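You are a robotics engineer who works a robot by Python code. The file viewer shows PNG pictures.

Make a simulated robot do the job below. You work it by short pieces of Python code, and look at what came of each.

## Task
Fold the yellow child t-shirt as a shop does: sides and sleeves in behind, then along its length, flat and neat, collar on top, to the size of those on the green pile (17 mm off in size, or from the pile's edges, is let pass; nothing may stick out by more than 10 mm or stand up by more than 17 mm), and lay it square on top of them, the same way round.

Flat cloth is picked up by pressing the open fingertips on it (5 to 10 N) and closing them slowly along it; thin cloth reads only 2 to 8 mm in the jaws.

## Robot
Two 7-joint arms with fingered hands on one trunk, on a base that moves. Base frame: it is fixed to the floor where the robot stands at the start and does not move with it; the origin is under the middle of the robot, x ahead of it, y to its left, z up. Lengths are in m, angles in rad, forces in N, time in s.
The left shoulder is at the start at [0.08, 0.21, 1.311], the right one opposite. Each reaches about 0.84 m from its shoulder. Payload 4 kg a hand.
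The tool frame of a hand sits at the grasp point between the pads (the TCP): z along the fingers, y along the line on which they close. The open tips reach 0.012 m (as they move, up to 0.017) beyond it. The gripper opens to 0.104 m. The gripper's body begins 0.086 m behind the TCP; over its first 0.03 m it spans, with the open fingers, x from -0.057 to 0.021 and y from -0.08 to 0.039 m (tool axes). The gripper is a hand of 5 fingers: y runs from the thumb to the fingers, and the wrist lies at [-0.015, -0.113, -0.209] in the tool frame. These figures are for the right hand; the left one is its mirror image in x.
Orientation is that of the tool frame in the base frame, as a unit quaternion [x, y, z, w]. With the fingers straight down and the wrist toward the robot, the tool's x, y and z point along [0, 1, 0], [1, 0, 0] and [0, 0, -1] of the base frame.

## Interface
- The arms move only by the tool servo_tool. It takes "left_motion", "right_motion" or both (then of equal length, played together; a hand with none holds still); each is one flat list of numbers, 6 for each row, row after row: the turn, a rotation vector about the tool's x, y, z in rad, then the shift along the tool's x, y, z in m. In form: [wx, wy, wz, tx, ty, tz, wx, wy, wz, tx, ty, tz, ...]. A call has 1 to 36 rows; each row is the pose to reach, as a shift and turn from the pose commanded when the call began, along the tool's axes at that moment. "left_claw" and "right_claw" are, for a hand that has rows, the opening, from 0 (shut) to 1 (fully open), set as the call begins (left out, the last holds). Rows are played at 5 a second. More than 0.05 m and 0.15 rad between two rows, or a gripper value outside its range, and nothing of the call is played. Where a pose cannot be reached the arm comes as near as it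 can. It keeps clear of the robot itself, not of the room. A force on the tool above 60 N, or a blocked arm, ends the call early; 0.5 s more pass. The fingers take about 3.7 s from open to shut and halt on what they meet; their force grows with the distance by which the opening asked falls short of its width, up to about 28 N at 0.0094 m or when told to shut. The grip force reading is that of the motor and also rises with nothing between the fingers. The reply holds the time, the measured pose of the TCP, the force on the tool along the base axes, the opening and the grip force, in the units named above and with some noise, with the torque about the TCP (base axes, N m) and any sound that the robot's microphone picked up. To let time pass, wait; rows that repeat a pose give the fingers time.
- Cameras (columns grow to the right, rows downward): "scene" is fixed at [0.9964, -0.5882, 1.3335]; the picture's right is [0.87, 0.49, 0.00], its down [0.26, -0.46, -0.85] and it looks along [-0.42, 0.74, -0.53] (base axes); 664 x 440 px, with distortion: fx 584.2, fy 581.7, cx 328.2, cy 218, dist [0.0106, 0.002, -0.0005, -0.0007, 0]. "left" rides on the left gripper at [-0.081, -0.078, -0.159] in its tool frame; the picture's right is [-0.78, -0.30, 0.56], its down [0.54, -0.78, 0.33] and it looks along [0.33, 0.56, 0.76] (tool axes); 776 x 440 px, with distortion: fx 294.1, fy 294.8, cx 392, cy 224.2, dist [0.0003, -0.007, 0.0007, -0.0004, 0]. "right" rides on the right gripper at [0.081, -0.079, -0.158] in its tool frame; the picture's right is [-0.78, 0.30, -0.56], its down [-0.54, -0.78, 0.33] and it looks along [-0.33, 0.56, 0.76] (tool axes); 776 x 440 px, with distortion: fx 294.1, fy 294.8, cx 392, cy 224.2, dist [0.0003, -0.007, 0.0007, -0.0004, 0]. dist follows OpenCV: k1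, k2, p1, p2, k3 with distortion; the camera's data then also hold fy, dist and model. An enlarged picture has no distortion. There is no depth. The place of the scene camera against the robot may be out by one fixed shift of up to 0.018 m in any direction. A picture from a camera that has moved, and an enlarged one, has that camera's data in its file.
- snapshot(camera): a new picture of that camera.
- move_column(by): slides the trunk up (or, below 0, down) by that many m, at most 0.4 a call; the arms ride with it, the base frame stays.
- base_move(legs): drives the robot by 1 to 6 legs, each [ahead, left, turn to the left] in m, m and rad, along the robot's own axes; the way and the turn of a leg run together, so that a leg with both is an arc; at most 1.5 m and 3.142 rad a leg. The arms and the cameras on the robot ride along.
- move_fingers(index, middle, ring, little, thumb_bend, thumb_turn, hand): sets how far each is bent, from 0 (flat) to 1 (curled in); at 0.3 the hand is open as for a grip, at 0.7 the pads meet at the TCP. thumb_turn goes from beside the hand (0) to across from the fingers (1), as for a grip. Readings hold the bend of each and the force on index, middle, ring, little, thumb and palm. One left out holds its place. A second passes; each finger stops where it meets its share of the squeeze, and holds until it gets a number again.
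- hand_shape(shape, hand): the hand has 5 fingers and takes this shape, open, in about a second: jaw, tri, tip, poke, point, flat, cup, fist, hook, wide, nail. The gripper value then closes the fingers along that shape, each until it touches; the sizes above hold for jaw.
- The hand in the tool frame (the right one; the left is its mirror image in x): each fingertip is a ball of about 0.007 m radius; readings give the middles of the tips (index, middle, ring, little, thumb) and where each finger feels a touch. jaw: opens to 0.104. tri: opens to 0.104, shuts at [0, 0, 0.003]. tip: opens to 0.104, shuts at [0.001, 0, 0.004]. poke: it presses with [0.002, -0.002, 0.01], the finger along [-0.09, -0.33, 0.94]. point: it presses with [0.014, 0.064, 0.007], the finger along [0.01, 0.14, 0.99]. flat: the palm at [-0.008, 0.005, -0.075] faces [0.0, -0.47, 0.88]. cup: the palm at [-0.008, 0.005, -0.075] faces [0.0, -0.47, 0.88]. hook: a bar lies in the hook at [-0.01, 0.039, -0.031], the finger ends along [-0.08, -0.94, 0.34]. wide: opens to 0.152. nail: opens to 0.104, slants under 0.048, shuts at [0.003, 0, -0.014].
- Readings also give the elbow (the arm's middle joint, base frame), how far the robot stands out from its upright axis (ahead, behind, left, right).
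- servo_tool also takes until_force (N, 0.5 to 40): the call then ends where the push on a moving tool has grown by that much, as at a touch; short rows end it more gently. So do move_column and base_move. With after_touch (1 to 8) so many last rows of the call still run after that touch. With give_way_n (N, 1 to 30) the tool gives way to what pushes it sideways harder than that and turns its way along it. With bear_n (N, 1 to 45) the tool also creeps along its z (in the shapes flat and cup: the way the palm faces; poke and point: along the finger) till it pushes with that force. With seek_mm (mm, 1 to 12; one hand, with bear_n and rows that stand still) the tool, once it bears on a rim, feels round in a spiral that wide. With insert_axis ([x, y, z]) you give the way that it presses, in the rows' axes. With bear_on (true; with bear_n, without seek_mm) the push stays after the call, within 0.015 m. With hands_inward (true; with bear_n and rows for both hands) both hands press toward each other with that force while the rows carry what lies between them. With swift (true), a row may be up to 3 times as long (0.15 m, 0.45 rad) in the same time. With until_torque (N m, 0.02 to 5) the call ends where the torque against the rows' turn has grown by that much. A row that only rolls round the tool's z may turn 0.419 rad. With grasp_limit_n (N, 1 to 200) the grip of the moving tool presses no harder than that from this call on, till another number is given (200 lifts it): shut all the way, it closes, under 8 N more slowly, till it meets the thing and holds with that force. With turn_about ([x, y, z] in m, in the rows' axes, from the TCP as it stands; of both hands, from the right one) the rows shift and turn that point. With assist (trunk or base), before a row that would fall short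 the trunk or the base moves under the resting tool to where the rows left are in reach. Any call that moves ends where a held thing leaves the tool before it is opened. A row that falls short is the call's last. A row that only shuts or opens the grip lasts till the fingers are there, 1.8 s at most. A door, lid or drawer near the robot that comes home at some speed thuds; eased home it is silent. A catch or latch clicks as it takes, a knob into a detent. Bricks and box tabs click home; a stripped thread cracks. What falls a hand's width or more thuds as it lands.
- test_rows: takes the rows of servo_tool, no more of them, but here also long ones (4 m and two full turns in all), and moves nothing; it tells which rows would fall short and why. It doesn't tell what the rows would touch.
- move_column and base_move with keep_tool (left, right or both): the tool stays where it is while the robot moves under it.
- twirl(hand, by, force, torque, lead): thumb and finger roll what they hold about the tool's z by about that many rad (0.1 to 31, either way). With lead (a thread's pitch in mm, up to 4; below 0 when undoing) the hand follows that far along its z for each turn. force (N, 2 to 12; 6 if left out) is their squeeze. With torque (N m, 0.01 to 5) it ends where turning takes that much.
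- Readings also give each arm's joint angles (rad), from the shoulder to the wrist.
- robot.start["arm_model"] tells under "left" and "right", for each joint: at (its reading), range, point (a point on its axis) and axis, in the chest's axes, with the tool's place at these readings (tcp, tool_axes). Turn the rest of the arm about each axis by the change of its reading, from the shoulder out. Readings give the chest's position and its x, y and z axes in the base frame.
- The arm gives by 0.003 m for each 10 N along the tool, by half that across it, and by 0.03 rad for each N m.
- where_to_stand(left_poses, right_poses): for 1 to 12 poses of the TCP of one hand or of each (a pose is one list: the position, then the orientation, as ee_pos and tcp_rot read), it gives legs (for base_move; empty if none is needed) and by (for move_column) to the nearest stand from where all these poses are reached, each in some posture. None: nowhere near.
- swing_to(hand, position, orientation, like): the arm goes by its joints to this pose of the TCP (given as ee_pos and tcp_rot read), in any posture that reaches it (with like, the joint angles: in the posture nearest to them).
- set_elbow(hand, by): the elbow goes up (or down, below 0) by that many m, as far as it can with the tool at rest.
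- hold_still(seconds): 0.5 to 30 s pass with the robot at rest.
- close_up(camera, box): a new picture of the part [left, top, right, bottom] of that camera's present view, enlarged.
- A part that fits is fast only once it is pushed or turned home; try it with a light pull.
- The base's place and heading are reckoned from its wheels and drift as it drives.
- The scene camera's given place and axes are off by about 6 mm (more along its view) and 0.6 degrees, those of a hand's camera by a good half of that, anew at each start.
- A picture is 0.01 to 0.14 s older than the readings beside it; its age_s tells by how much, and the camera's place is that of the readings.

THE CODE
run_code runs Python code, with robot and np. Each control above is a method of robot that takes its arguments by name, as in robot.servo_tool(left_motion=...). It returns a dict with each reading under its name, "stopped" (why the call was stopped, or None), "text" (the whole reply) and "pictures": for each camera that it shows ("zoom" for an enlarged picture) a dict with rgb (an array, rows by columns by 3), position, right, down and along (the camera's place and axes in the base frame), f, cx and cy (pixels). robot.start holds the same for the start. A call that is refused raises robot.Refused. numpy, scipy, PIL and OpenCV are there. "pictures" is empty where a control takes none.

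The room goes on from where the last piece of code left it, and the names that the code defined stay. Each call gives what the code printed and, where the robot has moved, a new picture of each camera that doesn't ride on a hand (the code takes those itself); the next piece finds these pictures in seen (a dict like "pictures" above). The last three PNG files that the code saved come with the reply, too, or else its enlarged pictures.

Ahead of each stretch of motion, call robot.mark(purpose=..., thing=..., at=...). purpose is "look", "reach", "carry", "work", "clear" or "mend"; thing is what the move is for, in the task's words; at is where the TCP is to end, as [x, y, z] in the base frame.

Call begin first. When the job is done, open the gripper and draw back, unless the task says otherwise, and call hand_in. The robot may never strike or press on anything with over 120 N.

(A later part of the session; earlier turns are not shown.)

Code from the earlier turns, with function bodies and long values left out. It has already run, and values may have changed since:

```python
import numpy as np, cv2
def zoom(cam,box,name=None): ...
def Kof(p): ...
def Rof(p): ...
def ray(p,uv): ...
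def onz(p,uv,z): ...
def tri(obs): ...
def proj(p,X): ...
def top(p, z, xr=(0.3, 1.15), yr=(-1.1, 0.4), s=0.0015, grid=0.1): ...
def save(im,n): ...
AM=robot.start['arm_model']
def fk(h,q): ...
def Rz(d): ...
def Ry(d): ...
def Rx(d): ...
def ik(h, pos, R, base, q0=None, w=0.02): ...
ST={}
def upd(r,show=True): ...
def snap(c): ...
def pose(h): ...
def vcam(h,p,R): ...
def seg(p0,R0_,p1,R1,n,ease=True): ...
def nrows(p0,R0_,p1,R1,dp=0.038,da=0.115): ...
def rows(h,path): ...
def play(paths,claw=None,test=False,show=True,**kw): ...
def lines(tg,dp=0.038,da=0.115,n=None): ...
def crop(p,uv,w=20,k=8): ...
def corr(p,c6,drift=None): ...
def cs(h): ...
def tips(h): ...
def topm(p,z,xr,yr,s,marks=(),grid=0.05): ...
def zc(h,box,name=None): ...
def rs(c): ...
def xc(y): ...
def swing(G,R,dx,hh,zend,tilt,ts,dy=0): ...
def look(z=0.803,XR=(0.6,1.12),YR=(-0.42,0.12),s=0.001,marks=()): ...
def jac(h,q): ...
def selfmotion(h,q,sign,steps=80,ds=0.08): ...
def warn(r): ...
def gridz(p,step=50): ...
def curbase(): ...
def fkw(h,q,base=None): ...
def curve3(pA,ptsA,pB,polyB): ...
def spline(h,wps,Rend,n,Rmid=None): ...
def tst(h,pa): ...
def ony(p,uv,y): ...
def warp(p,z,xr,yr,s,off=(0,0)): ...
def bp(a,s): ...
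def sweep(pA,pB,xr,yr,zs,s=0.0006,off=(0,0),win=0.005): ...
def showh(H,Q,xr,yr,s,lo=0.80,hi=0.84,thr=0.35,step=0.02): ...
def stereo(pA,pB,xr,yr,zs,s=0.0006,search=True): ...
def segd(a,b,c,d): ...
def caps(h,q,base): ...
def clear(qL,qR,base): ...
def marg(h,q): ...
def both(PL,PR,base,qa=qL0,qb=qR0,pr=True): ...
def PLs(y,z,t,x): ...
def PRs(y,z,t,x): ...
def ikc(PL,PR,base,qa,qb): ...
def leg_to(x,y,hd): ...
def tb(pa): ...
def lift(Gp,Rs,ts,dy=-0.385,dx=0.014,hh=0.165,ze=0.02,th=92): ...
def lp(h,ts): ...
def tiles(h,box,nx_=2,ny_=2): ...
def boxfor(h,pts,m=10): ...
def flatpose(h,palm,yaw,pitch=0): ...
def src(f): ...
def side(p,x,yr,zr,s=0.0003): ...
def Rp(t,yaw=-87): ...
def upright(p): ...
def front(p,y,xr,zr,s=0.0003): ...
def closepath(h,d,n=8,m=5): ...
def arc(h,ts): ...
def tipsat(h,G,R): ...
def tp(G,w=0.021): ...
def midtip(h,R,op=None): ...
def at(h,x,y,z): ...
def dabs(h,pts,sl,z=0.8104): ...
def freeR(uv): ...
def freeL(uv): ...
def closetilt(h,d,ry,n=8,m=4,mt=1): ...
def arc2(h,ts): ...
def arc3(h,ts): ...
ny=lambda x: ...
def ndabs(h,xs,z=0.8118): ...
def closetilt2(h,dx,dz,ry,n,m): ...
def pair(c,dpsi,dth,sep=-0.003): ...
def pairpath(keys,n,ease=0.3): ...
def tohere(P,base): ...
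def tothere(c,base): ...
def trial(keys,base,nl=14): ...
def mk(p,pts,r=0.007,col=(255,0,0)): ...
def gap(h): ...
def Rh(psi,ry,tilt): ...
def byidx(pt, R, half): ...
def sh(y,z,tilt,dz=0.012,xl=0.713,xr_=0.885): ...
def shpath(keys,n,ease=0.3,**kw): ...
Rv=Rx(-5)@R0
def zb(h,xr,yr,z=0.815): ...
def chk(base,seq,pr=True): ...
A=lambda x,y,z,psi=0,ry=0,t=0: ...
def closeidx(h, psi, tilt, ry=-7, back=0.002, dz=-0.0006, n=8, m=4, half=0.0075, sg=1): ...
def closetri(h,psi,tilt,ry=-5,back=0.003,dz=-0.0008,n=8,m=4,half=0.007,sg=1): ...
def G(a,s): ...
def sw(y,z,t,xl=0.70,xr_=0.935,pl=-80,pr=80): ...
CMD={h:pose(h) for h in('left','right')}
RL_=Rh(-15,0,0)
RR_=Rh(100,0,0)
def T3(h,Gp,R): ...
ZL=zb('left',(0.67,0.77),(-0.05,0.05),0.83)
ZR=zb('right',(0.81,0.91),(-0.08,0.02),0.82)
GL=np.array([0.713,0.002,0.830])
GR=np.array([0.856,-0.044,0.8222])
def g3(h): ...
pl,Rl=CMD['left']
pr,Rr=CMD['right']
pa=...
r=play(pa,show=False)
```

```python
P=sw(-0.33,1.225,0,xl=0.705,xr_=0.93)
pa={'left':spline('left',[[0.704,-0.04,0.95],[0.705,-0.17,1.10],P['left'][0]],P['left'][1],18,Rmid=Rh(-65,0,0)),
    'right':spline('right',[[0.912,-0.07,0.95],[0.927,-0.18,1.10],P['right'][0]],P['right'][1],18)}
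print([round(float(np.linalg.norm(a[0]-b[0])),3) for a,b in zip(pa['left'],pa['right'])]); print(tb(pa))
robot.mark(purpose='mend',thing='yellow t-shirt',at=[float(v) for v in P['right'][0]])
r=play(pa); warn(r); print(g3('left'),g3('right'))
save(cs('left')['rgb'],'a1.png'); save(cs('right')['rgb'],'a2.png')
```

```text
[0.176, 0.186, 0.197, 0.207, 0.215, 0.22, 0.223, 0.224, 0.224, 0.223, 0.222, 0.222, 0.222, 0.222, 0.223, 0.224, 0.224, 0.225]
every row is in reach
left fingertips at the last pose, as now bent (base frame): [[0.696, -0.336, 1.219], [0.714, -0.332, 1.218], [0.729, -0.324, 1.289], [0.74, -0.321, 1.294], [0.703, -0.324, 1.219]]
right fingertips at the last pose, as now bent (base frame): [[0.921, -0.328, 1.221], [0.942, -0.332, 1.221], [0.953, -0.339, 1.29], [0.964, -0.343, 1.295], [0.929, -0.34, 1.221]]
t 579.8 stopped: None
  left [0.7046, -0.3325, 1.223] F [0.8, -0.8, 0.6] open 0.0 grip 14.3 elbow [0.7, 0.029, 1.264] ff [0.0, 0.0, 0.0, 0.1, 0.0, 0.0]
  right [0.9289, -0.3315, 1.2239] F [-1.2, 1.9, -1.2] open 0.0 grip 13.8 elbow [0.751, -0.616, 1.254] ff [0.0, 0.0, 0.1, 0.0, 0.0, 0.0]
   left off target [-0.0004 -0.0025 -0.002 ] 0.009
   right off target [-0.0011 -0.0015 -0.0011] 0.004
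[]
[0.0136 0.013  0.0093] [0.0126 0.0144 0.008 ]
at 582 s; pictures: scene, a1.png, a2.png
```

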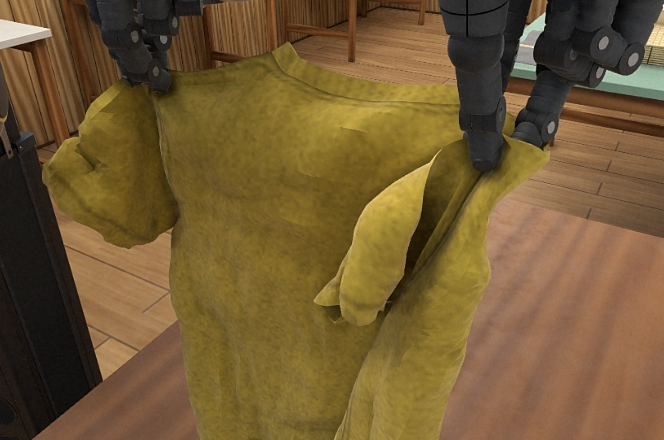

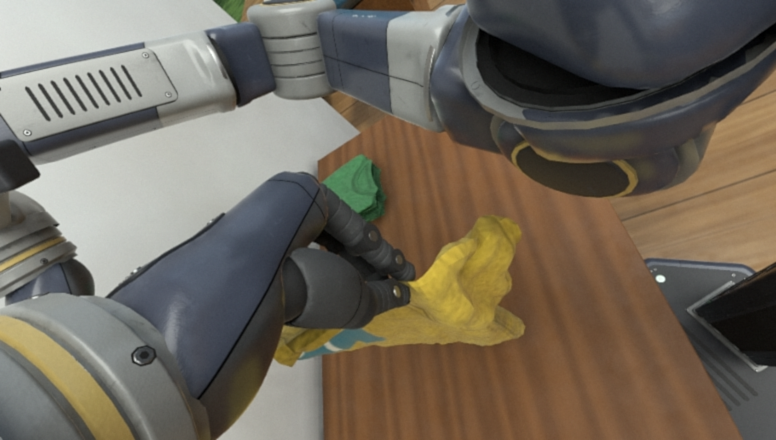

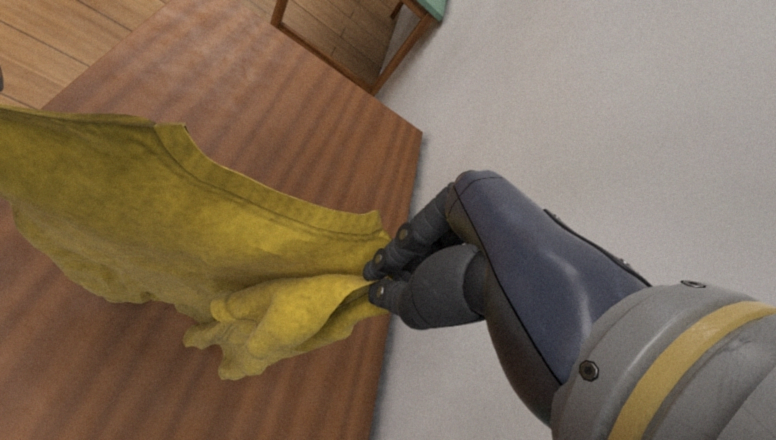

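```python
save(zc('left',[260,200,560,380])['rgb'],'a1.png'); save(zc('right',[0,160,400,390])['rgb'],'a2.png')
SL=cs('left'); SR=cs('right')
print([np.round(onz(SL,u,0.82),3) for u in [(522,335),(490,343),(380,345)]])
print([np.round(onz(SR,u,0.82),3) for u in [(12,210),(40,255),(100,295),(180,310)]])
```

```text
[array([ 0.709, -0.313,  0.82 ]), array([ 0.766, -0.312,  0.82 ]), array([ 1.   , -0.355,  0.82 ])]
[array([ 0.577, -0.273,  0.82 ]), array([ 0.633, -0.317,  0.82 ]), array([ 0.715, -0.346,  0.82 ]), array([ 0.812, -0.339,  0.82 ])]
at 582 s; pictures: a1.png, a2.png
```

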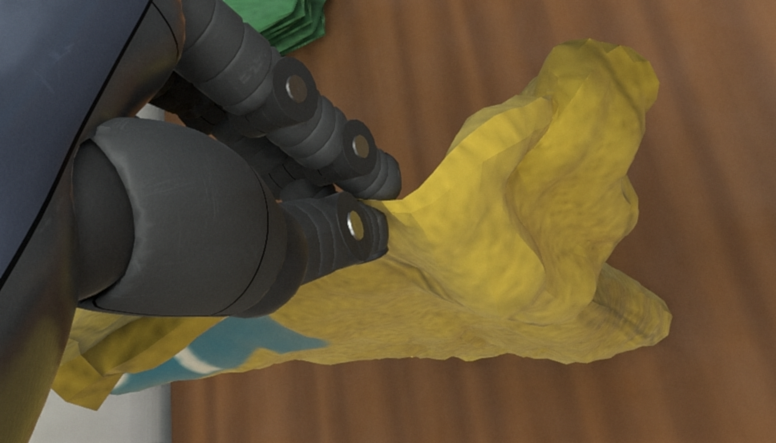

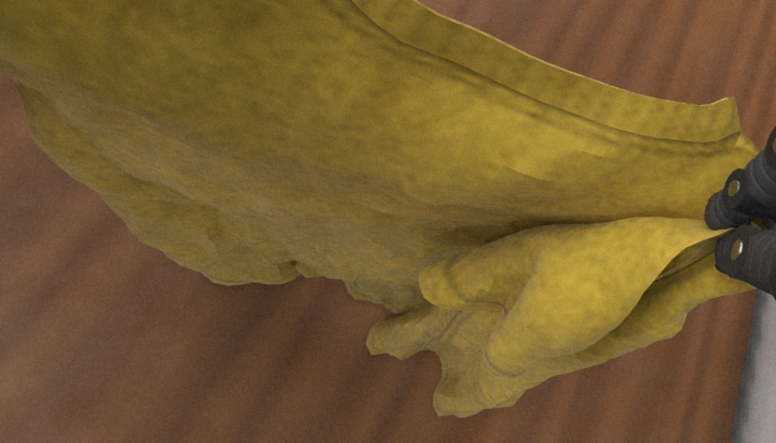

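```python
def swpath(keys,n,ease=0.3,**kw):
    from scipy.interpolate import PchipInterpolator
    K=np.array(keys,float); d=np.r_[0,np.cumsum(np.linalg.norm(np.diff(K[:,:2],axis=0),axis=1))]; d/=d[-1]; f=PchipInterpolator(d,K); out={'left':[],'right':[]}
    for i in range(1,n+1):
        t=i/n; t=(1-ease)*t+ease*t*t*(3-2*t); P=sw(*f(t),**kw)
        for h in out: out[h].append(P[h])
    return out
pa=swpath([(-0.331,1.224,0),(-0.31,1.19,0),(-0.215,1.09,0),(-0.11,0.985,-5),(-0.01,0.89,-12),(0.075,0.835,-18)],22,xl=0.705,xr_=0.93)
print(tb(pa))
```

```text
every row is in reach
left fingertips at the last pose, as now bent (base frame): [[0.698, 0.071, 0.832], [0.717, 0.074, 0.83], [0.731, 0.103, 0.895], [0.742, 0.108, 0.899], [0.705, 0.081, 0.829]]
right fingertips at the last pose, as now bent (base frame): [[0.922, 0.077, 0.832], [0.942, 0.074, 0.833], [0.953, 0.088, 0.901], [0.965, 0.086, 0.907], [0.93, 0.067, 0.835]]
at 582 s; pictures: scene
```

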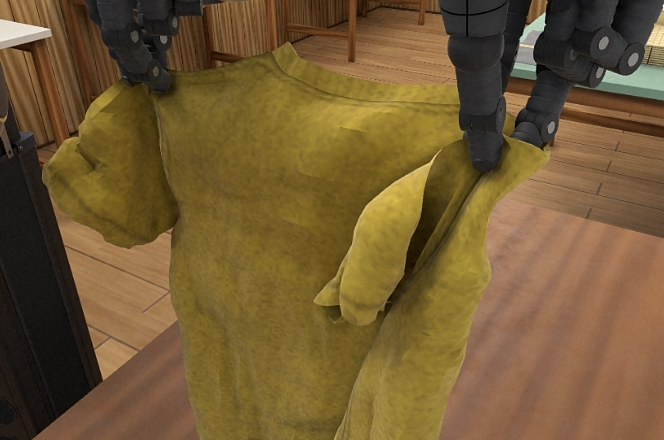

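```python
r=play(pa); warn(r); print(g3('left'),g3('right'))
SL=cs('left'); SR=cs('right'); ZS=zc('scene',[220,230,560,440])
xr=(0.56,1.06); yr=(-0.40,0.14)
save(top(SL,0.808,xr,yr,0.0007,0.05),'a1.png'); save(top(SR,0.808,xr,yr,0.0007,0.05),'a2.png'); save(ZS['rgb'],'a3.png')
```

```text
t 587.1 stopped: None
  left [0.7067, 0.0755, 0.8351] F [-2.2, -2.0, 0.7] open 0.0 grip 14.2 elbow [0.403, 0.2, 0.991] ff [0.1, 0.0, 0.0, 0.1, 0.0, 0.0]
  right [0.9301, 0.0765, 0.8362] F [-1.1, 0.6, -0.6] open 0.0 grip 14.8 elbow [0.777, -0.225, 1.134] ff [0.0, 0.0, 0.0, 0.0, 0.1, 0.0]
   left off target [0.0017 0.0005 0.0001] 0.005
   right off target [0.0001 0.0015 0.0012] 0.003
[]
[0.0136 0.013  0.0093] [0.0126 0.0144 0.008 ]
at 587 s; pictures: scene, a1.png, a2.png, a3.png
```

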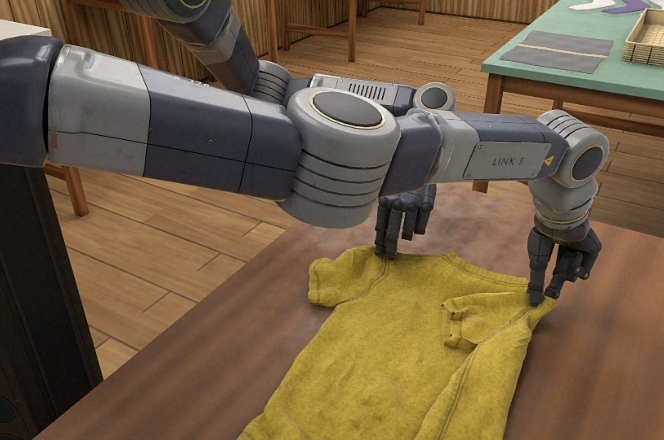

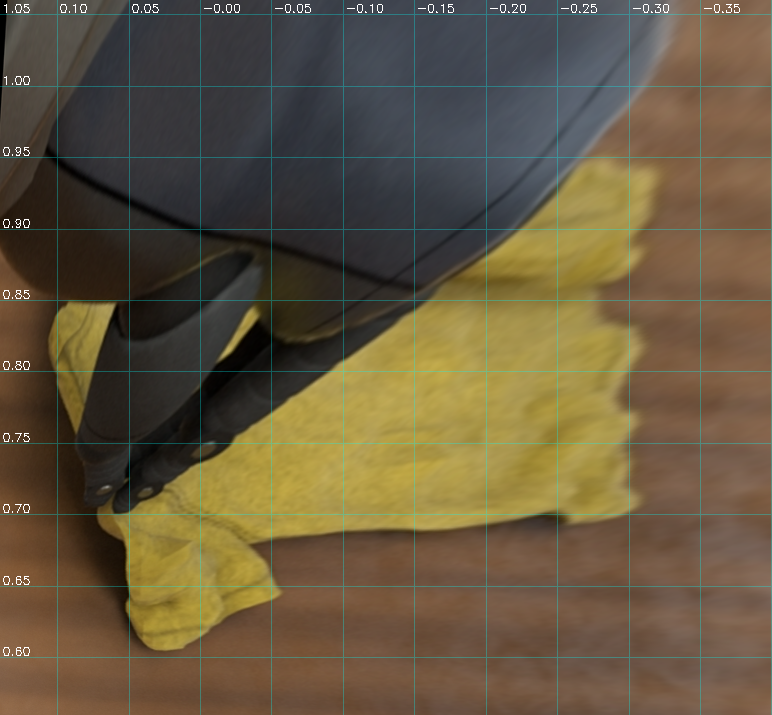

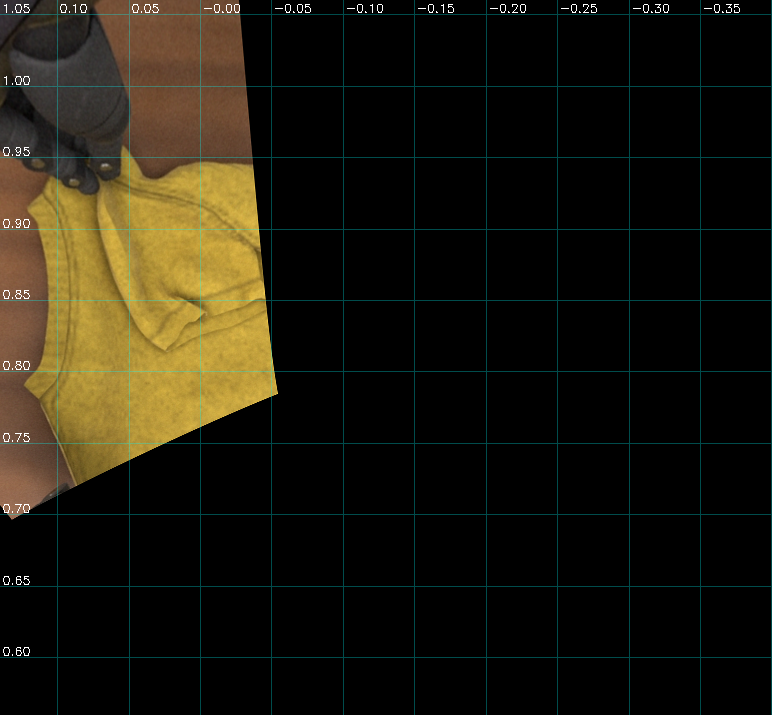

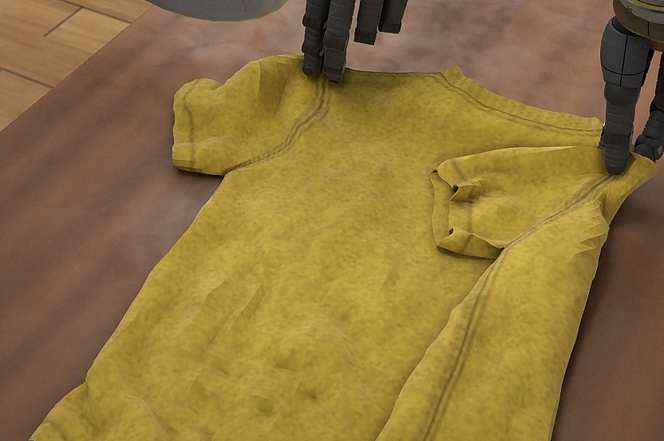

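```python
pl,Rl=CMD['left']; pr,Rr=CMD['right']
pa=lines({'left':(np.array([0.706,0.078,0.819]),Rl),'right':(np.array([0.903,0.074,0.826]),Rr)},n=4)
r=play(pa,show=False)
robot.mark(purpose='clear',thing='yellow t-shirt shoulders',at=[0.90,0.05,0.93])
out={}
for h in ('left','right'):
    p,R=CMD[h]
    out[h]=[(p,R),(p+np.array([0,0.003,0.001]),R),(p+np.array([0,0.007,0.004]),R),(p+np.array([0,0.012,0.018]),R),(p+np.array([0,0.012,0.045]),R)]
sv=dict(CMD)
for h in out: CMD[h]=out[h][-1]
out['left']+=spline('left',[[0.69,0.07,0.94],[0.66,0.0,1.03]],Rv,13)
out['right']+=spline('right',[[0.92,0.0,0.94],[0.97,-0.25,0.99]],Rh(10,0,0),13)
CMD.update(sv); print(tb(out))
r=play(out,claw={'left':0.25,'right':0.25}); warn(r)
xr=(0.58,1.0); yr=(-0.36,0.15)
SL=cs('left'); SR=cs('right'); ZS=zc('scene',[220,230,560,440])
ZA=zb('left',(0.66,0.97),(-0.33,0.0))
save(top(ZA,0.808,xr,yr,0.0006,0.05),'a1.png'); save(top(SR,0.808,xr,yr,0.0006,0.05),'a2.png'); save(top(ZS,0.808,xr,yr,0.0006,0.05),'a3.png')
```

```text
every row is in reach
left fingertips at the last pose, as now bent (base frame): [[0.661, -0.01, 1.027], [0.661, 0.009, 1.024], [0.655, 0.031, 1.093], [0.654, 0.042, 1.097], [0.652, -0.001, 1.026]]
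right fingertips at the last pose, as now bent (base frame): [[0.97, -0.243, 0.985], [0.974, -0.263, 0.985], [0.971, -0.276, 1.054], [0.971, -0.288, 1.058], [0.963, -0.254, 0.985]]
t 593.9 stopped: None
  left [0.6606, 0.0008, 1.028] F [-2.0, -0.5, 0.6] open 0.0254 grip 0.0 elbow [0.434, 0.252, 1.057] ff [0.1, 0.0, 0.0, 0.1, 0.2, 0.1]
  right [0.9707, -0.2506, 0.9887] F [-0.1, -0.2, -0.1] open 0.0281 grip 0.1 elbow [0.788, -0.579, 1.2119] ff [0.1, 0.0, 0.0, 0.0, 0.0, 0.1]
   left off target [ 0.0006  0.0008 -0.002 ] 0.023
   right off target [ 0.0007 -0.0006 -0.0013] 0.005
[]
at 594 s; pictures: scene, a1.png, a2.png, a3.png
```

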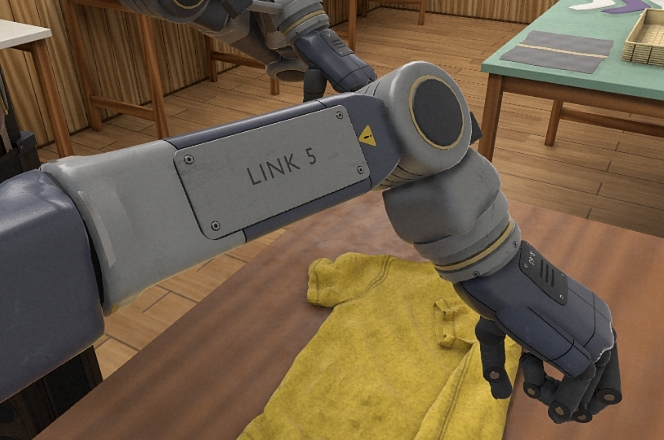

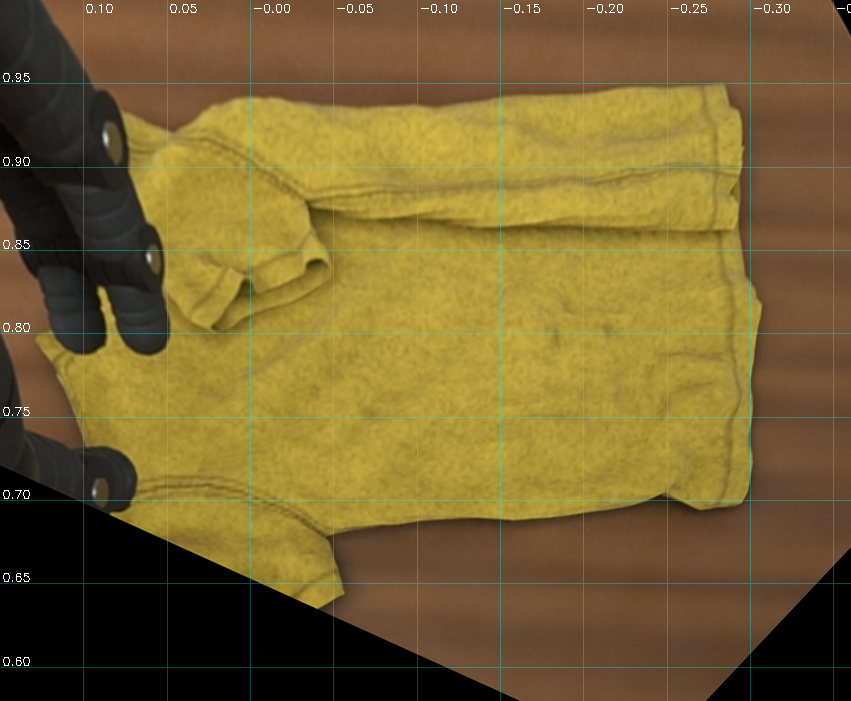

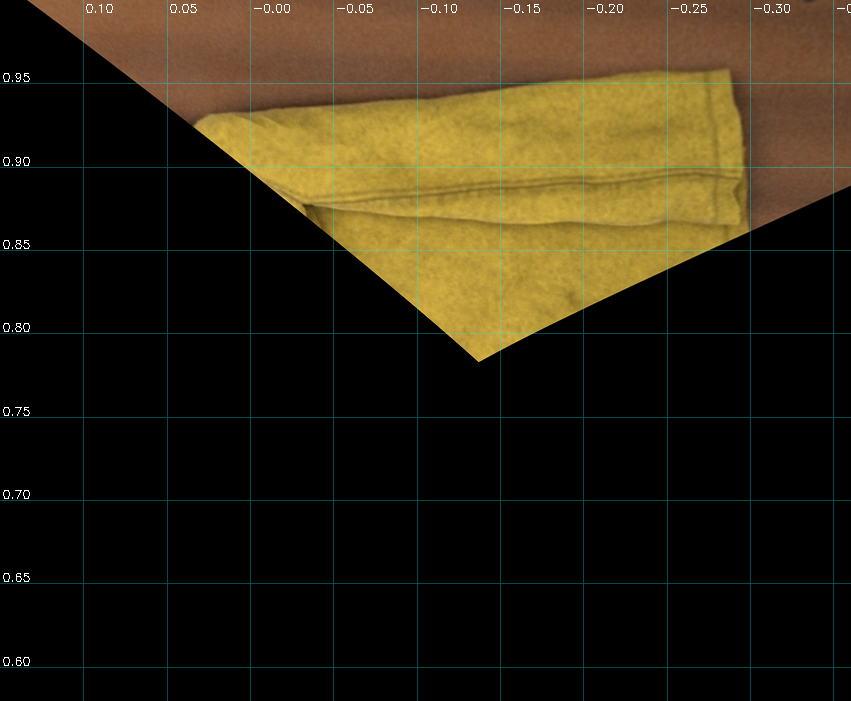

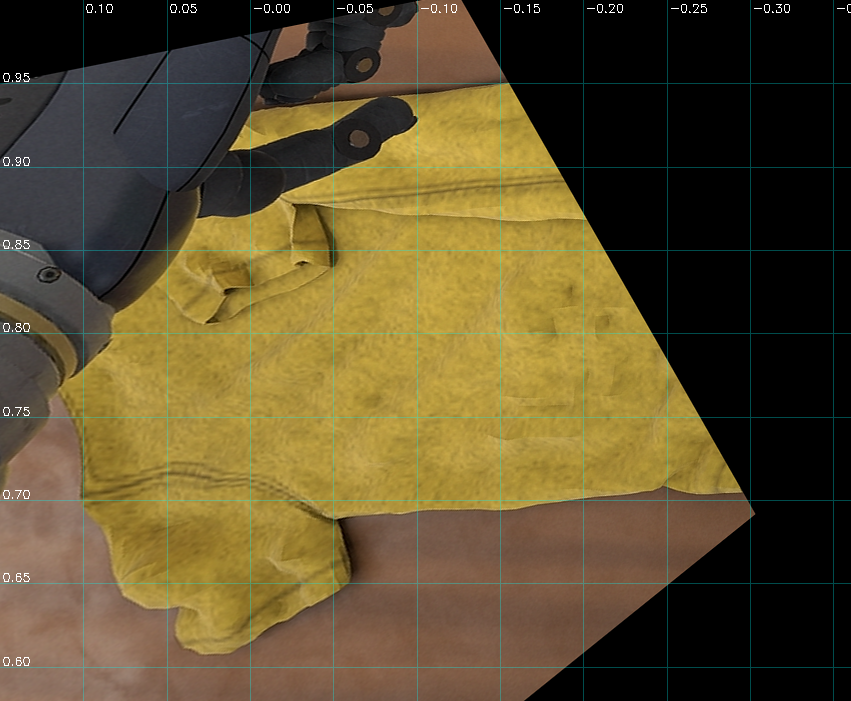

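```python
qa=np.array(ST['left_joint angles']); qb=np.array(ST['right_joint angles'])
seq=[(A(0.615,0.03,0.815,10),A(0.705,-0.27,0.815,0)),(A(0.75,0.035,0.94,0),A(0.775,-0.27,0.89,0)),(A(0.88,0.04,0.83,-15,28),A(0.85,-0.27,0.82,0,28))]
for base in [curbase(),(0.30,-0.13,0,1.21),(0.27,-0.13,0,1.21),(0.33,-0.15,8,1.21)]: print(np.round(base,2),np.round(chk(base,seq),3).tolist())
print(np.round(CMD['left'][0],3))
```

```text
[ 0.4  -0.23 18.96  1.21] [[0.004, 0.01, 0.096], [0.0, 0.23, 0.106], [0.0, 0.65, 0.102]]
[ 0.3  -0.13  0.    1.21] [[0.0, 0.13, 0.098], [0.0, 0.47, 0.106], [0.0, 0.69, 0.102]]
[ 0.27 -0.13  0.    1.21] [[0.0, 0.25, 0.098], [0.0, 0.58, 0.106], [0.0, 0.65, 0.102]]
[ 0.33 -0.15  8.    1.21] [[0.0, 0.11, 0.098], [0.0, 0.44, 0.106], [0.0, 0.67, 0.102]]
[0.661 0.001 1.028]
at 594 s; pictures: none, as the robot has not moved
```

```python
robot.mark(purpose='reach',thing='yellow t-shirt near sleeve and hem',at=[0.705,-0.272,0.815])
r=upd(robot.base_move(legs=[leg_to(0.27,-0.13,0)]),False); warn(r)
CMD={h:pose(h) for h in('left','right')}; print(curbase(),{h:np.round(CMD[h][0],3) for h in CMD})
RaL=Rh(8,-1,0); RaR=Rh(3,-1,0)
pa=lines({'left':(np.array([0.615,0.03,0.875]),RaL),'right':(np.array([0.707,-0.272,0.875]),RaR)},n=7)
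r=play(pa,claw={'left':0.35,'right':0.35})
ZL=zb('left',(0.59,0.72),(-0.07,0.10),0.81); ZR=zb('right',(0.67,0.80),(-0.31,-0.2),0.81); ZS=zc('scene',[290,240,400,320])
save(ZL['rgb'],'a1.png'); save(ZR['rgb'],'a2.png')
save(np.hstack([top(ZL,0.81,(0.58,0.74),(-0.07,0.11),0.0004,0.02),top(ZS,0.81,(0.58,0.74),(-0.07,0.11),0.0004,0.02),top(ZR,0.808,(0.66,0.82),(-0.32,-0.2),0.0004,0.02)]),'a3.png')
```

```text
[]
(0.272, -0.1286, np.float64(0.2291831180523293), 1.2109) {'left': array([0.594, 0.003, 1.028]), 'right': array([ 0.803, -0.338,  0.989])}
t 596.6 stopped: None
  left [0.5944, 0.0038, 1.0224] F [-1.4, -0.6, 2.9] open 0.0347 grip 0.0 elbow [0.458, 0.314, 1.052] ff [0.0, 0.0, 0.0, 0.1, 0.1, 0.1]
  right [0.793, -0.3312, 0.978] F [1.7, 0.0, 0.9] open 0.0367 grip 0.0 elbow [0.521, -0.588, 1.206] ff [0.0, 0.0, 0.1, 0.0, 0.0, 0.1]
   left off target [-0.0206 -0.0262  0.1474] 0.493
   right off target [ 0.086  -0.0592  0.103 ] 0.2
Traceback (most recent call last):
  File "code275", line 9, in <module>
    save(np.hstack([top(ZL,0.81,(0.58,0.74),(-0.07,0.11),0.0004,0.02),top(ZS,0.81,(0.58,0.74),(-0.07,0.11),0.0004,0.02),top(ZR,0.808,(0.66,0.82),(-0.32,-0.2),0.0004,0.02)]),'a3.png')
         ~~~~~~~~~^^^^^^^^^^^^^^^^^^^^^^^^^^^^^^^^^^^^^^^^^^^^^^^^^^^^^^^^^^^^^^^^^^^^^^^^^^^^^^^^^^^^^^^^^^^^^^^^^^^^^^^^^^^^^^^^^^^^^^^^^^^^^^^^^^^^^^^^^^^^^^^^^^^^^^^^^^
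ValueError: all the input array dimensions except for the concatenation axis must match exactly, but along dimension 0, the array at index 0 has size 401 and the array at index 2 has size 400
at 597 s; pictures: scene, a1.png, a2.png
```

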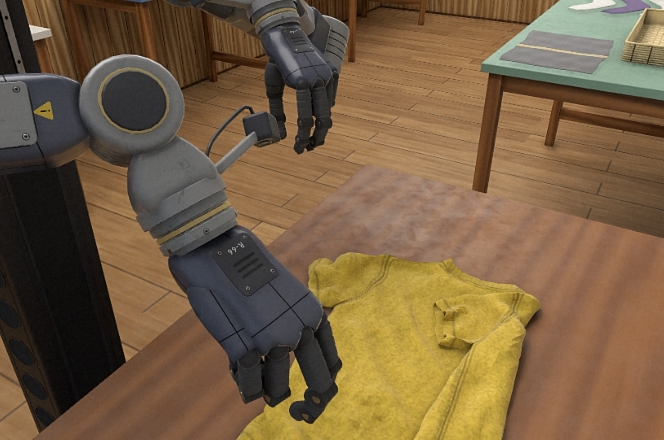

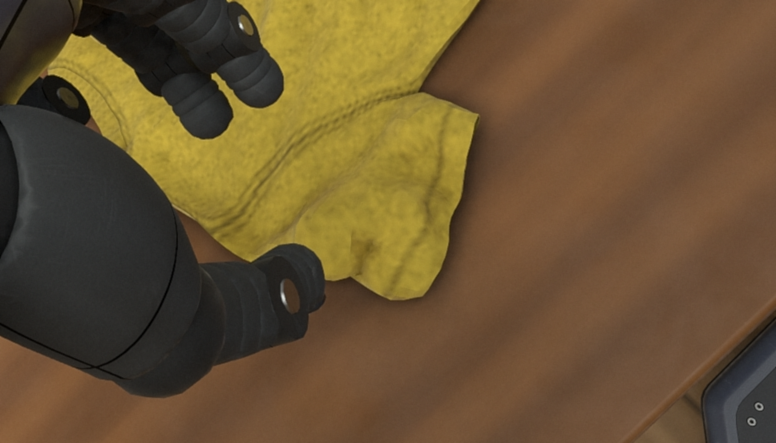

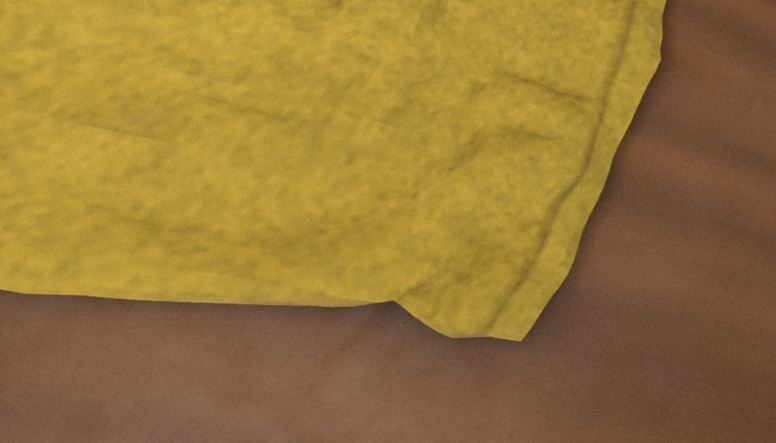

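```python
print([l for l in r['text'].split('\n') if 'reach' in l or 'joint' in l or 'stop' in l or 'elbow' in l])
print(np.round(AM['left']['range'],2))
pa=lines({'left':(np.array([0.615,0.03,0.875]),RaL),'right':(np.array([0.707,-0.272,0.875]),RaR)},n=7)
print(tb(pa))
```

```text
['left_joint angles: [1.072, 1.037, -1.218, 2.522, 1.011, -1.719, 0.822]', 'left_elbow: [0.458, 0.314, 1.052]', "left hand out of reach, approached as far as the arm can: row 1 (row 1: the arm would meet the robot's body; short by 0.01 m and 0.035 rad)", 'right_joint angles: [0.909, 1.548, -1.642, 1.869, 0.922, -1.243, 1.234]', 'right_elbow: [0.521, -0.588, 1.206]', "left joints allow a turn about the tool's z of: [4.189, 0.0]", "right joints allow a turn about the tool's z of: [2.269, -3.491]"]
[[-1.87  1.87]
 [-1.15  2.16]
 [-2.57  2.57]
 [ 0.03  2.57]
 [-2.86  2.86]
 [-2.01  2.01]
 [-3.    3.  ]]
left hand would fall short: row 1, 2, 3, 4, 5, 6, 7 (row 1: the arm would meet the robot's body; short by 0.015 m and 0.052 rad; another posture of the arm reaches the last pose; with assist the robot looks for a place from which the rows are in reach)
left fingertips at the last pose, as now bent (base frame): [[0.641, 0.025, 0.872], [0.639, 0.043, 0.872], [0.604, 0.054, 0.93], [0.601, 0.065, 0.937], [0.589, 0.027, 0.872]]
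right fingertips at the last pose, as now bent (base frame): [[0.732, -0.262, 0.871], [0.733, -0.28, 0.871], [0.7, -0.298, 0.929], [0.7, -0.309, 0.936], [0.681, -0.274, 0.871]]
at 597 s; pictures: scene
```

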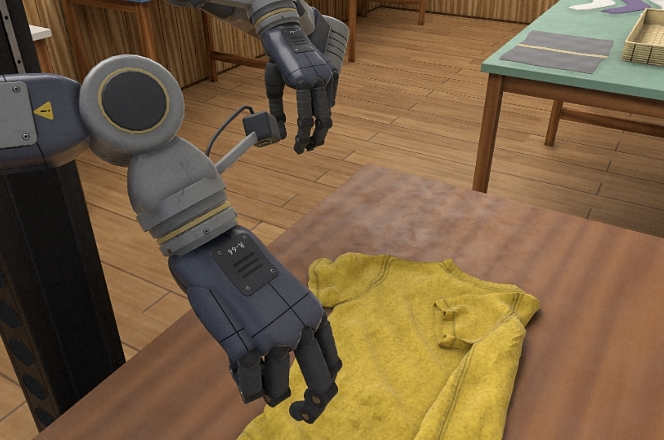

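```python
p,R=CMD['left']
RaL=Rh(5,-1,0)
pa={'left':spline('left',[[0.615,0.015,0.985],[0.625,0.028,0.92],[0.62,0.032,0.868]],RaL,8,Rmid=Rz(3)@R),'right':lines({'right':(np.array([0.707,-0.272,0.868]),RaR)},n=8)['right']}
t=tb(pa); print(t)
if t.startswith('every'):
    r=play(pa); warn(r)
    ZL=zb('left',(0.59,0.72),(-0.07,0.10),0.81); ZR=zb('right',(0.67,0.80),(-0.31,-0.2),0.81); ZS=zc('scene',[290,240,400,320])
    save(ZL['rgb'],'a1.png'); save(ZS['rgb'],'a2.png')
    save(np.hstack([top(ZL,0.81,(0.58,0.74),(-0.07,0.11),0.0004,0.02)[:400],top(ZS,0.81,(0.58,0.74),(-0.07,0.11),0.0004,0.02)[:400],top(ZR,0.808,(0.66,0.82),(-0.32,-0.2),0.0004,0.02)[:400]]),'a3.png')
```

```text
every row is in reach
left fingertips at the last pose, as now bent (base frame): [[0.646, 0.026, 0.865], [0.644, 0.044, 0.865], [0.61, 0.057, 0.923], [0.608, 0.067, 0.93], [0.594, 0.03, 0.865]]
right fingertips at the last pose, as now bent (base frame): [[0.732, -0.262, 0.864], [0.733, -0.28, 0.864], [0.7, -0.298, 0.922], [0.7, -0.309, 0.929], [0.681, -0.274, 0.864]]
t 598.8 stopped: None
  left [0.6201, 0.0323, 0.8684] F [-1.7, 0.4, 3.0] open 0.0351 grip 0.0 elbow [0.347, 0.28, 0.986] ff [0.0, 0.1, 0.0, 0.0, 0.0, 0.0]
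  right [0.7071, -0.2728, 0.8673] F [0.6, 0.1, 1.0] open 0.0371 grip 0.1 elbow [0.516, -0.579, 1.1351] ff [0.0, 0.1, 0.1, 0.1, 0.1, 0.1]
   left off target [0.0001 0.0003 0.0004] 0.006
   right off target [ 0.0001 -0.0008 -0.0007] 0.004
[]
at 599 s; pictures: scene, a1.png, a2.png, a3.png
```

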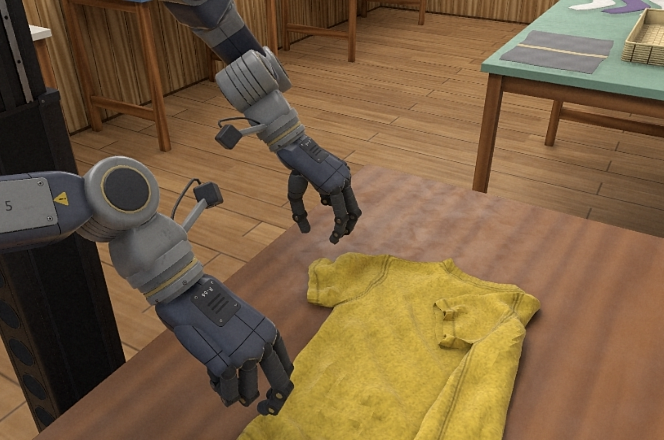

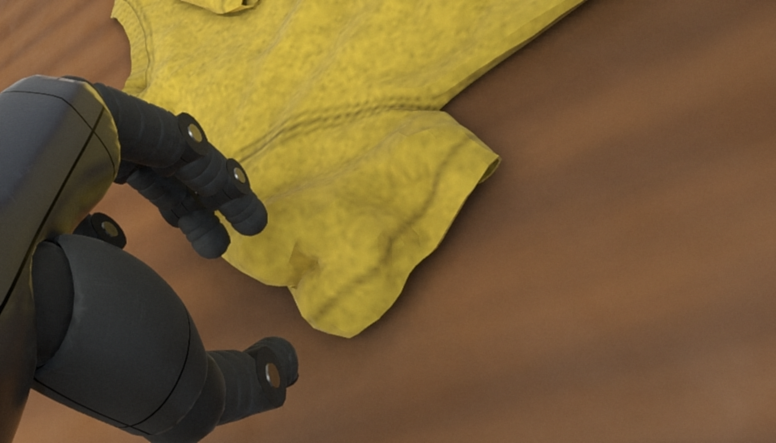

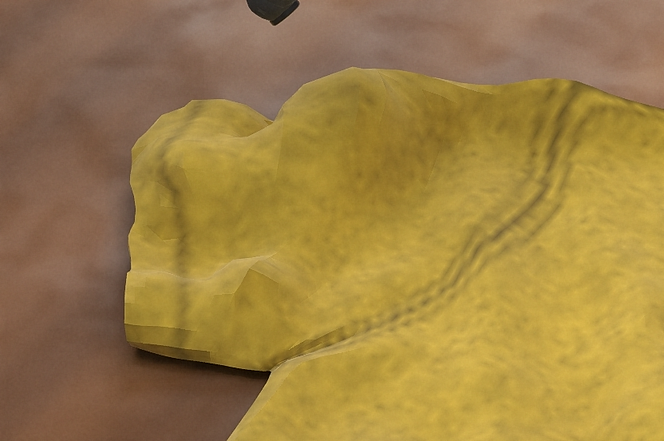

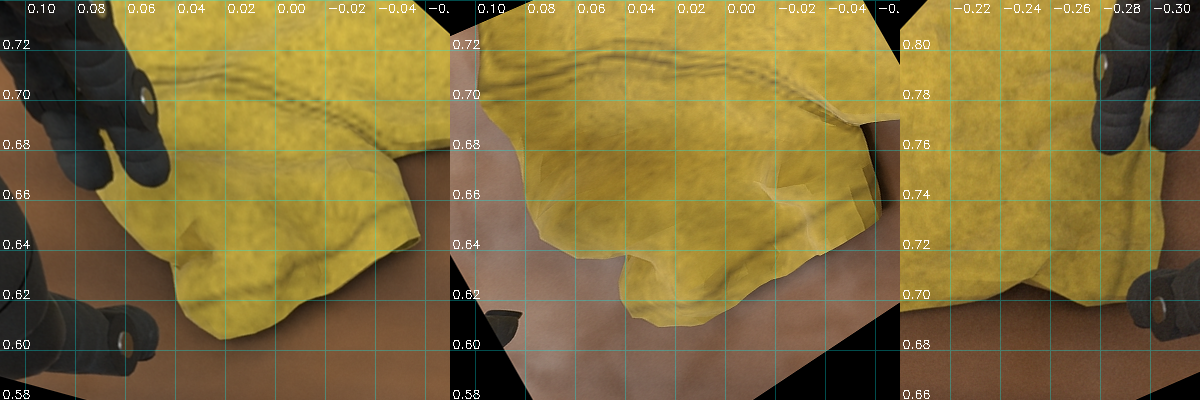

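```python
RaL=Rh(3,-1,0); RaR=Rh(3,-1,0)
IL=np.array([0.641,0.024,0.8088]); GL=byidx(IL,RaL,0.025)
IR=np.array([0.730,-0.277,0.8090]); GR=byidx(IR,RaR,0.026)
r=play(lines({'left':(GL,RaL),'right':(GR,RaR)},n=5))
print(np.round(tips('left')[[0,1,4]],4),np.round(tips('right')[[0,1,4]],4))
save(zc('left',[320,170,520,370])['rgb'],'a3.png')
pa={'left':closetri('left',3,0,back=0.007,dz=-0.001),'right':closetri('right',3,0,back=0.005,dz=-0.001)}
r=play(pa,claw={'left':0.0,'right':0.0},grasp_limit_n=14)
print(g3('left'),g3('right'))
out={}
for h in ('left','right'):
    p,R=CMD[h]; out[h]=[(p+np.array([0.001,0,0.012]),R),(p+np.array([0.006,0,0.036]),R)]
robot.mark(purpose='work',thing='yellow t-shirt near side',at=[0.845,-0.275,0.825])
r=play(out,show=False); print(g3('left'),g3('right'))
save(zc('left',[320,170,540,390])['rgb'],'a1.png'); save(zc('right',[240,170,460,390])['rgb'],'a2.png')
```

```text
t 600.2 stopped: None
  left [0.6158, 0.0228, 0.8136] F [0.2, 1.5, 4.9] open 0.0355 grip 0.1 elbow [0.357, 0.296, 1.001] ff [0.0, 0.0, 0.1, 0.0, 0.1, 0.0]
  right [0.7038, -0.2784, 0.8129] F [0.9, 1.7, 2.3] open 0.0371 grip 0.0 elbow [0.505, -0.576, 1.106] ff [0.0, 0.1, 0.0, 0.0, 0.1, 0.0]
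   left off target [-0.0002  0.0001  0.0012] 0.004
   right off target [-0.0002 -0.      0.0004] 0.004
[[0.6408 0.0157 0.8102]
 [0.6406 0.0334 0.8102]
 [0.5903 0.0211 0.8103]] [[ 0.7281 -0.2675  0.8095]
 [ 0.7289 -0.2865  0.8089]
 [ 0.6776 -0.2796  0.8092]]
t 602.3 stopped: None
  left [0.625, 0.0222, 0.8142] F [-4.1, 0.3, 8.3] open 0.0 grip 13.7 elbow [0.355, 0.299, 1.003] ff [0.0, 0.1, 0.1, 0.0, 6.0, 0.1]
  right [0.7159, -0.2768, 0.8147] F [-0.6, -0.3, 8.1] open 0.0 grip 9.6 elbow [0.5, -0.575, 1.099] ff [0.0, 0.1, 0.0, 0.1, 4.0, 0.0]
   left off target [-0.0014 -0.0016  0.0016] 0.014
   right off target [-0.0003  0.0008  0.0028] 0.009
[0.0157 0.0171 0.0126] [0.016  0.0167 0.0136]
[0.0144 0.0148 0.0116] [0.0092 0.0133 0.0085]
at 604 s; pictures: scene, a3.png, a1.png, a2.png
```

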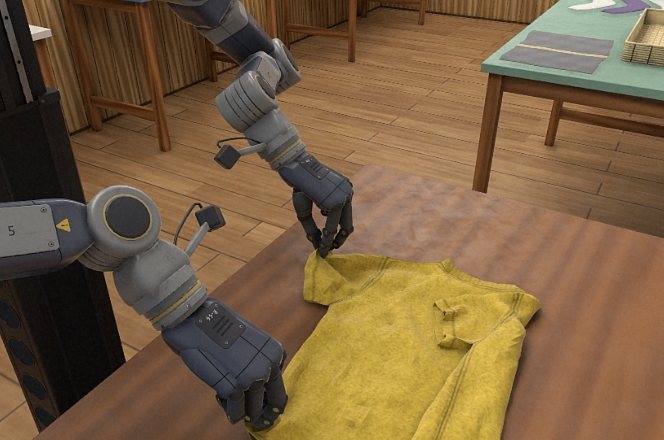

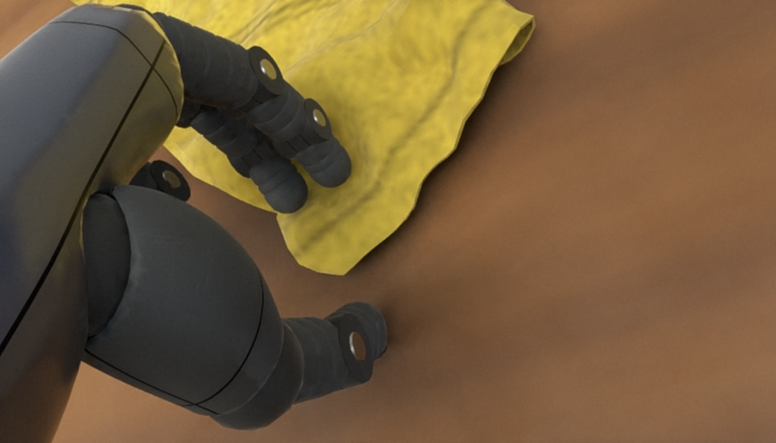

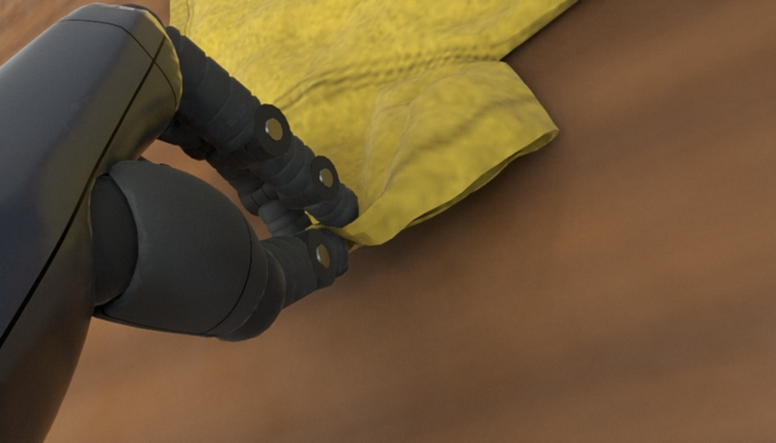

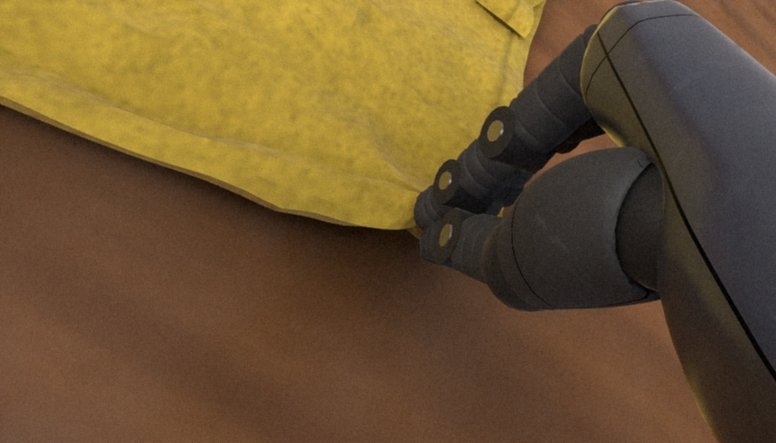

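```python
print(ST['right_fingertips'])
save(zc('right',[330,250,430,340])['rgb'],'a1.png'); save(zc('scene',[210,370,330,440])['rgb'],'a2.png'); 
SL=cs('left'); save(zb('left',(0.68,0.76),(-0.3,-0.22),0.83)['rgb'] if proj(SL,np.array([[0.72,-0.27,0.83]]))[0][1]>10 else SL['rgb'],'a3.png')
```

```text
[[0.0076, -0.0006, 0.003], [-0.007, 0.003, 0.0052], [-0.0252, -0.0076, -0.0648], [-0.0369, -0.0065, -0.0699], [0.0013, -0.0073, 0.0034]]
at 604 s; pictures: a1.png, a2.png, a3.png
```

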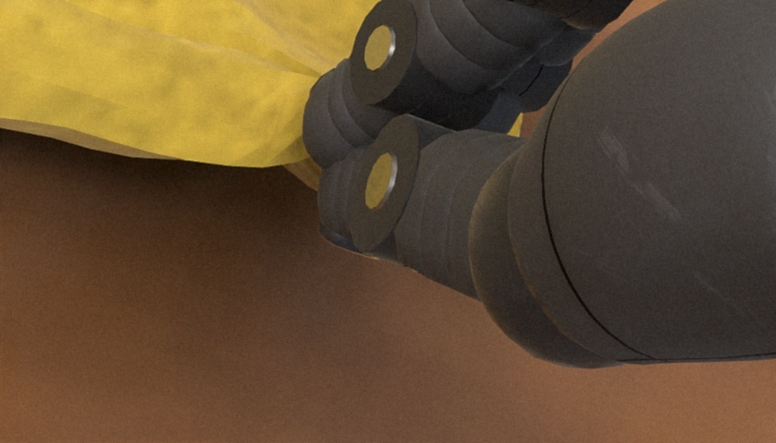

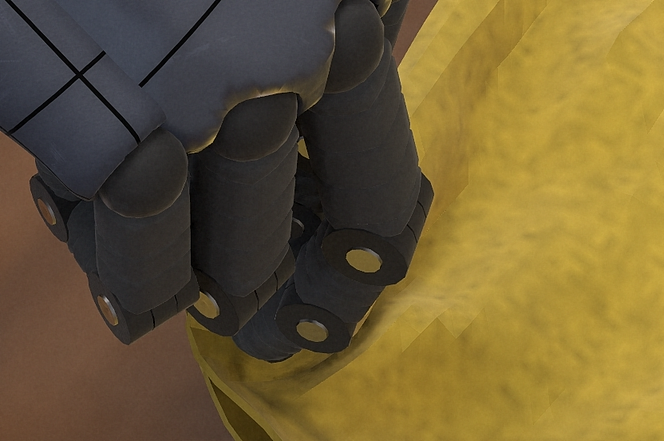

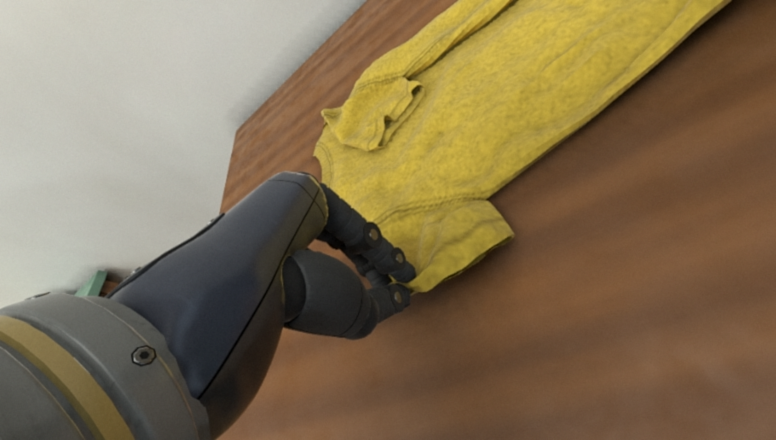

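```python
pl=spline('left',[[0.665,0.028,0.895],[0.745,0.036,0.925],[0.825,0.042,0.897],[0.866,0.044,0.848]],Rh(-10,26,0),14)
pr=spline('right',[[0.742,-0.277,0.864],[0.775,-0.276,0.870],[0.812,-0.275,0.858],[0.833,-0.274,0.836]],Rh(3,26,0),14)
pa={'left':pl,'right':pr}; print(tb(pa))
r=play(pa); warn(r); print(g3('left'),g3('right'))
SL=cs('left'); SR=cs('right'); ZS=zc('scene',[300,230,560,440])
xr=(0.70,0.98); yr=(-0.34,0.15)
save(np.vstack([top(SL,0.81,xr,yr,0.0006,0.05),top(SR,0.81,xr,yr,0.0006,0.05)]),'a1.png'); save(zc('left',[280,190,560,440])['rgb'],'a2.png'); save(zc('right',[100,160,460,430])['rgb'],'a3.png')
```

```text
every row is in reach
left fingertips at the last pose, as now bent (base frame): [[0.863, 0.036, 0.845], [0.868, 0.053, 0.844], [0.895, 0.065, 0.909], [0.897, 0.077, 0.913], [0.856, 0.047, 0.849]]
right fingertips at the last pose, as now bent (base frame): [[0.831, -0.267, 0.833], [0.834, -0.282, 0.83], [0.857, -0.299, 0.897], [0.86, -0.311, 0.901], [0.825, -0.274, 0.835]]
t 607.1 stopped: None
  left [0.8656, 0.0435, 0.8478] F [-1.9, -0.7, 0.3] open 0.0 grip 13.8 elbow [0.587, 0.199, 1.066] ff [0.0, 0.0, 0.0, 0.0, 0.0, 0.1]
  right [0.8328, -0.2748, 0.8356] F [-0.4, 0.3, 0.1] open 0.0 grip 14.2 elbow [0.607, -0.488, 1.154] ff [0.1, 0.0, 0.0, 0.0, 0.1, 0.0]
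   left off target [-0.0004 -0.0005 -0.0002] 0.008
   right off target [-0.0002 -0.0008 -0.0004] 0.006
[]
[0.0141 0.0148 0.0114] [0.0092 0.0133 0.0085]
at 607 s; pictures: scene, a1.png, a2.png, a3.png
```

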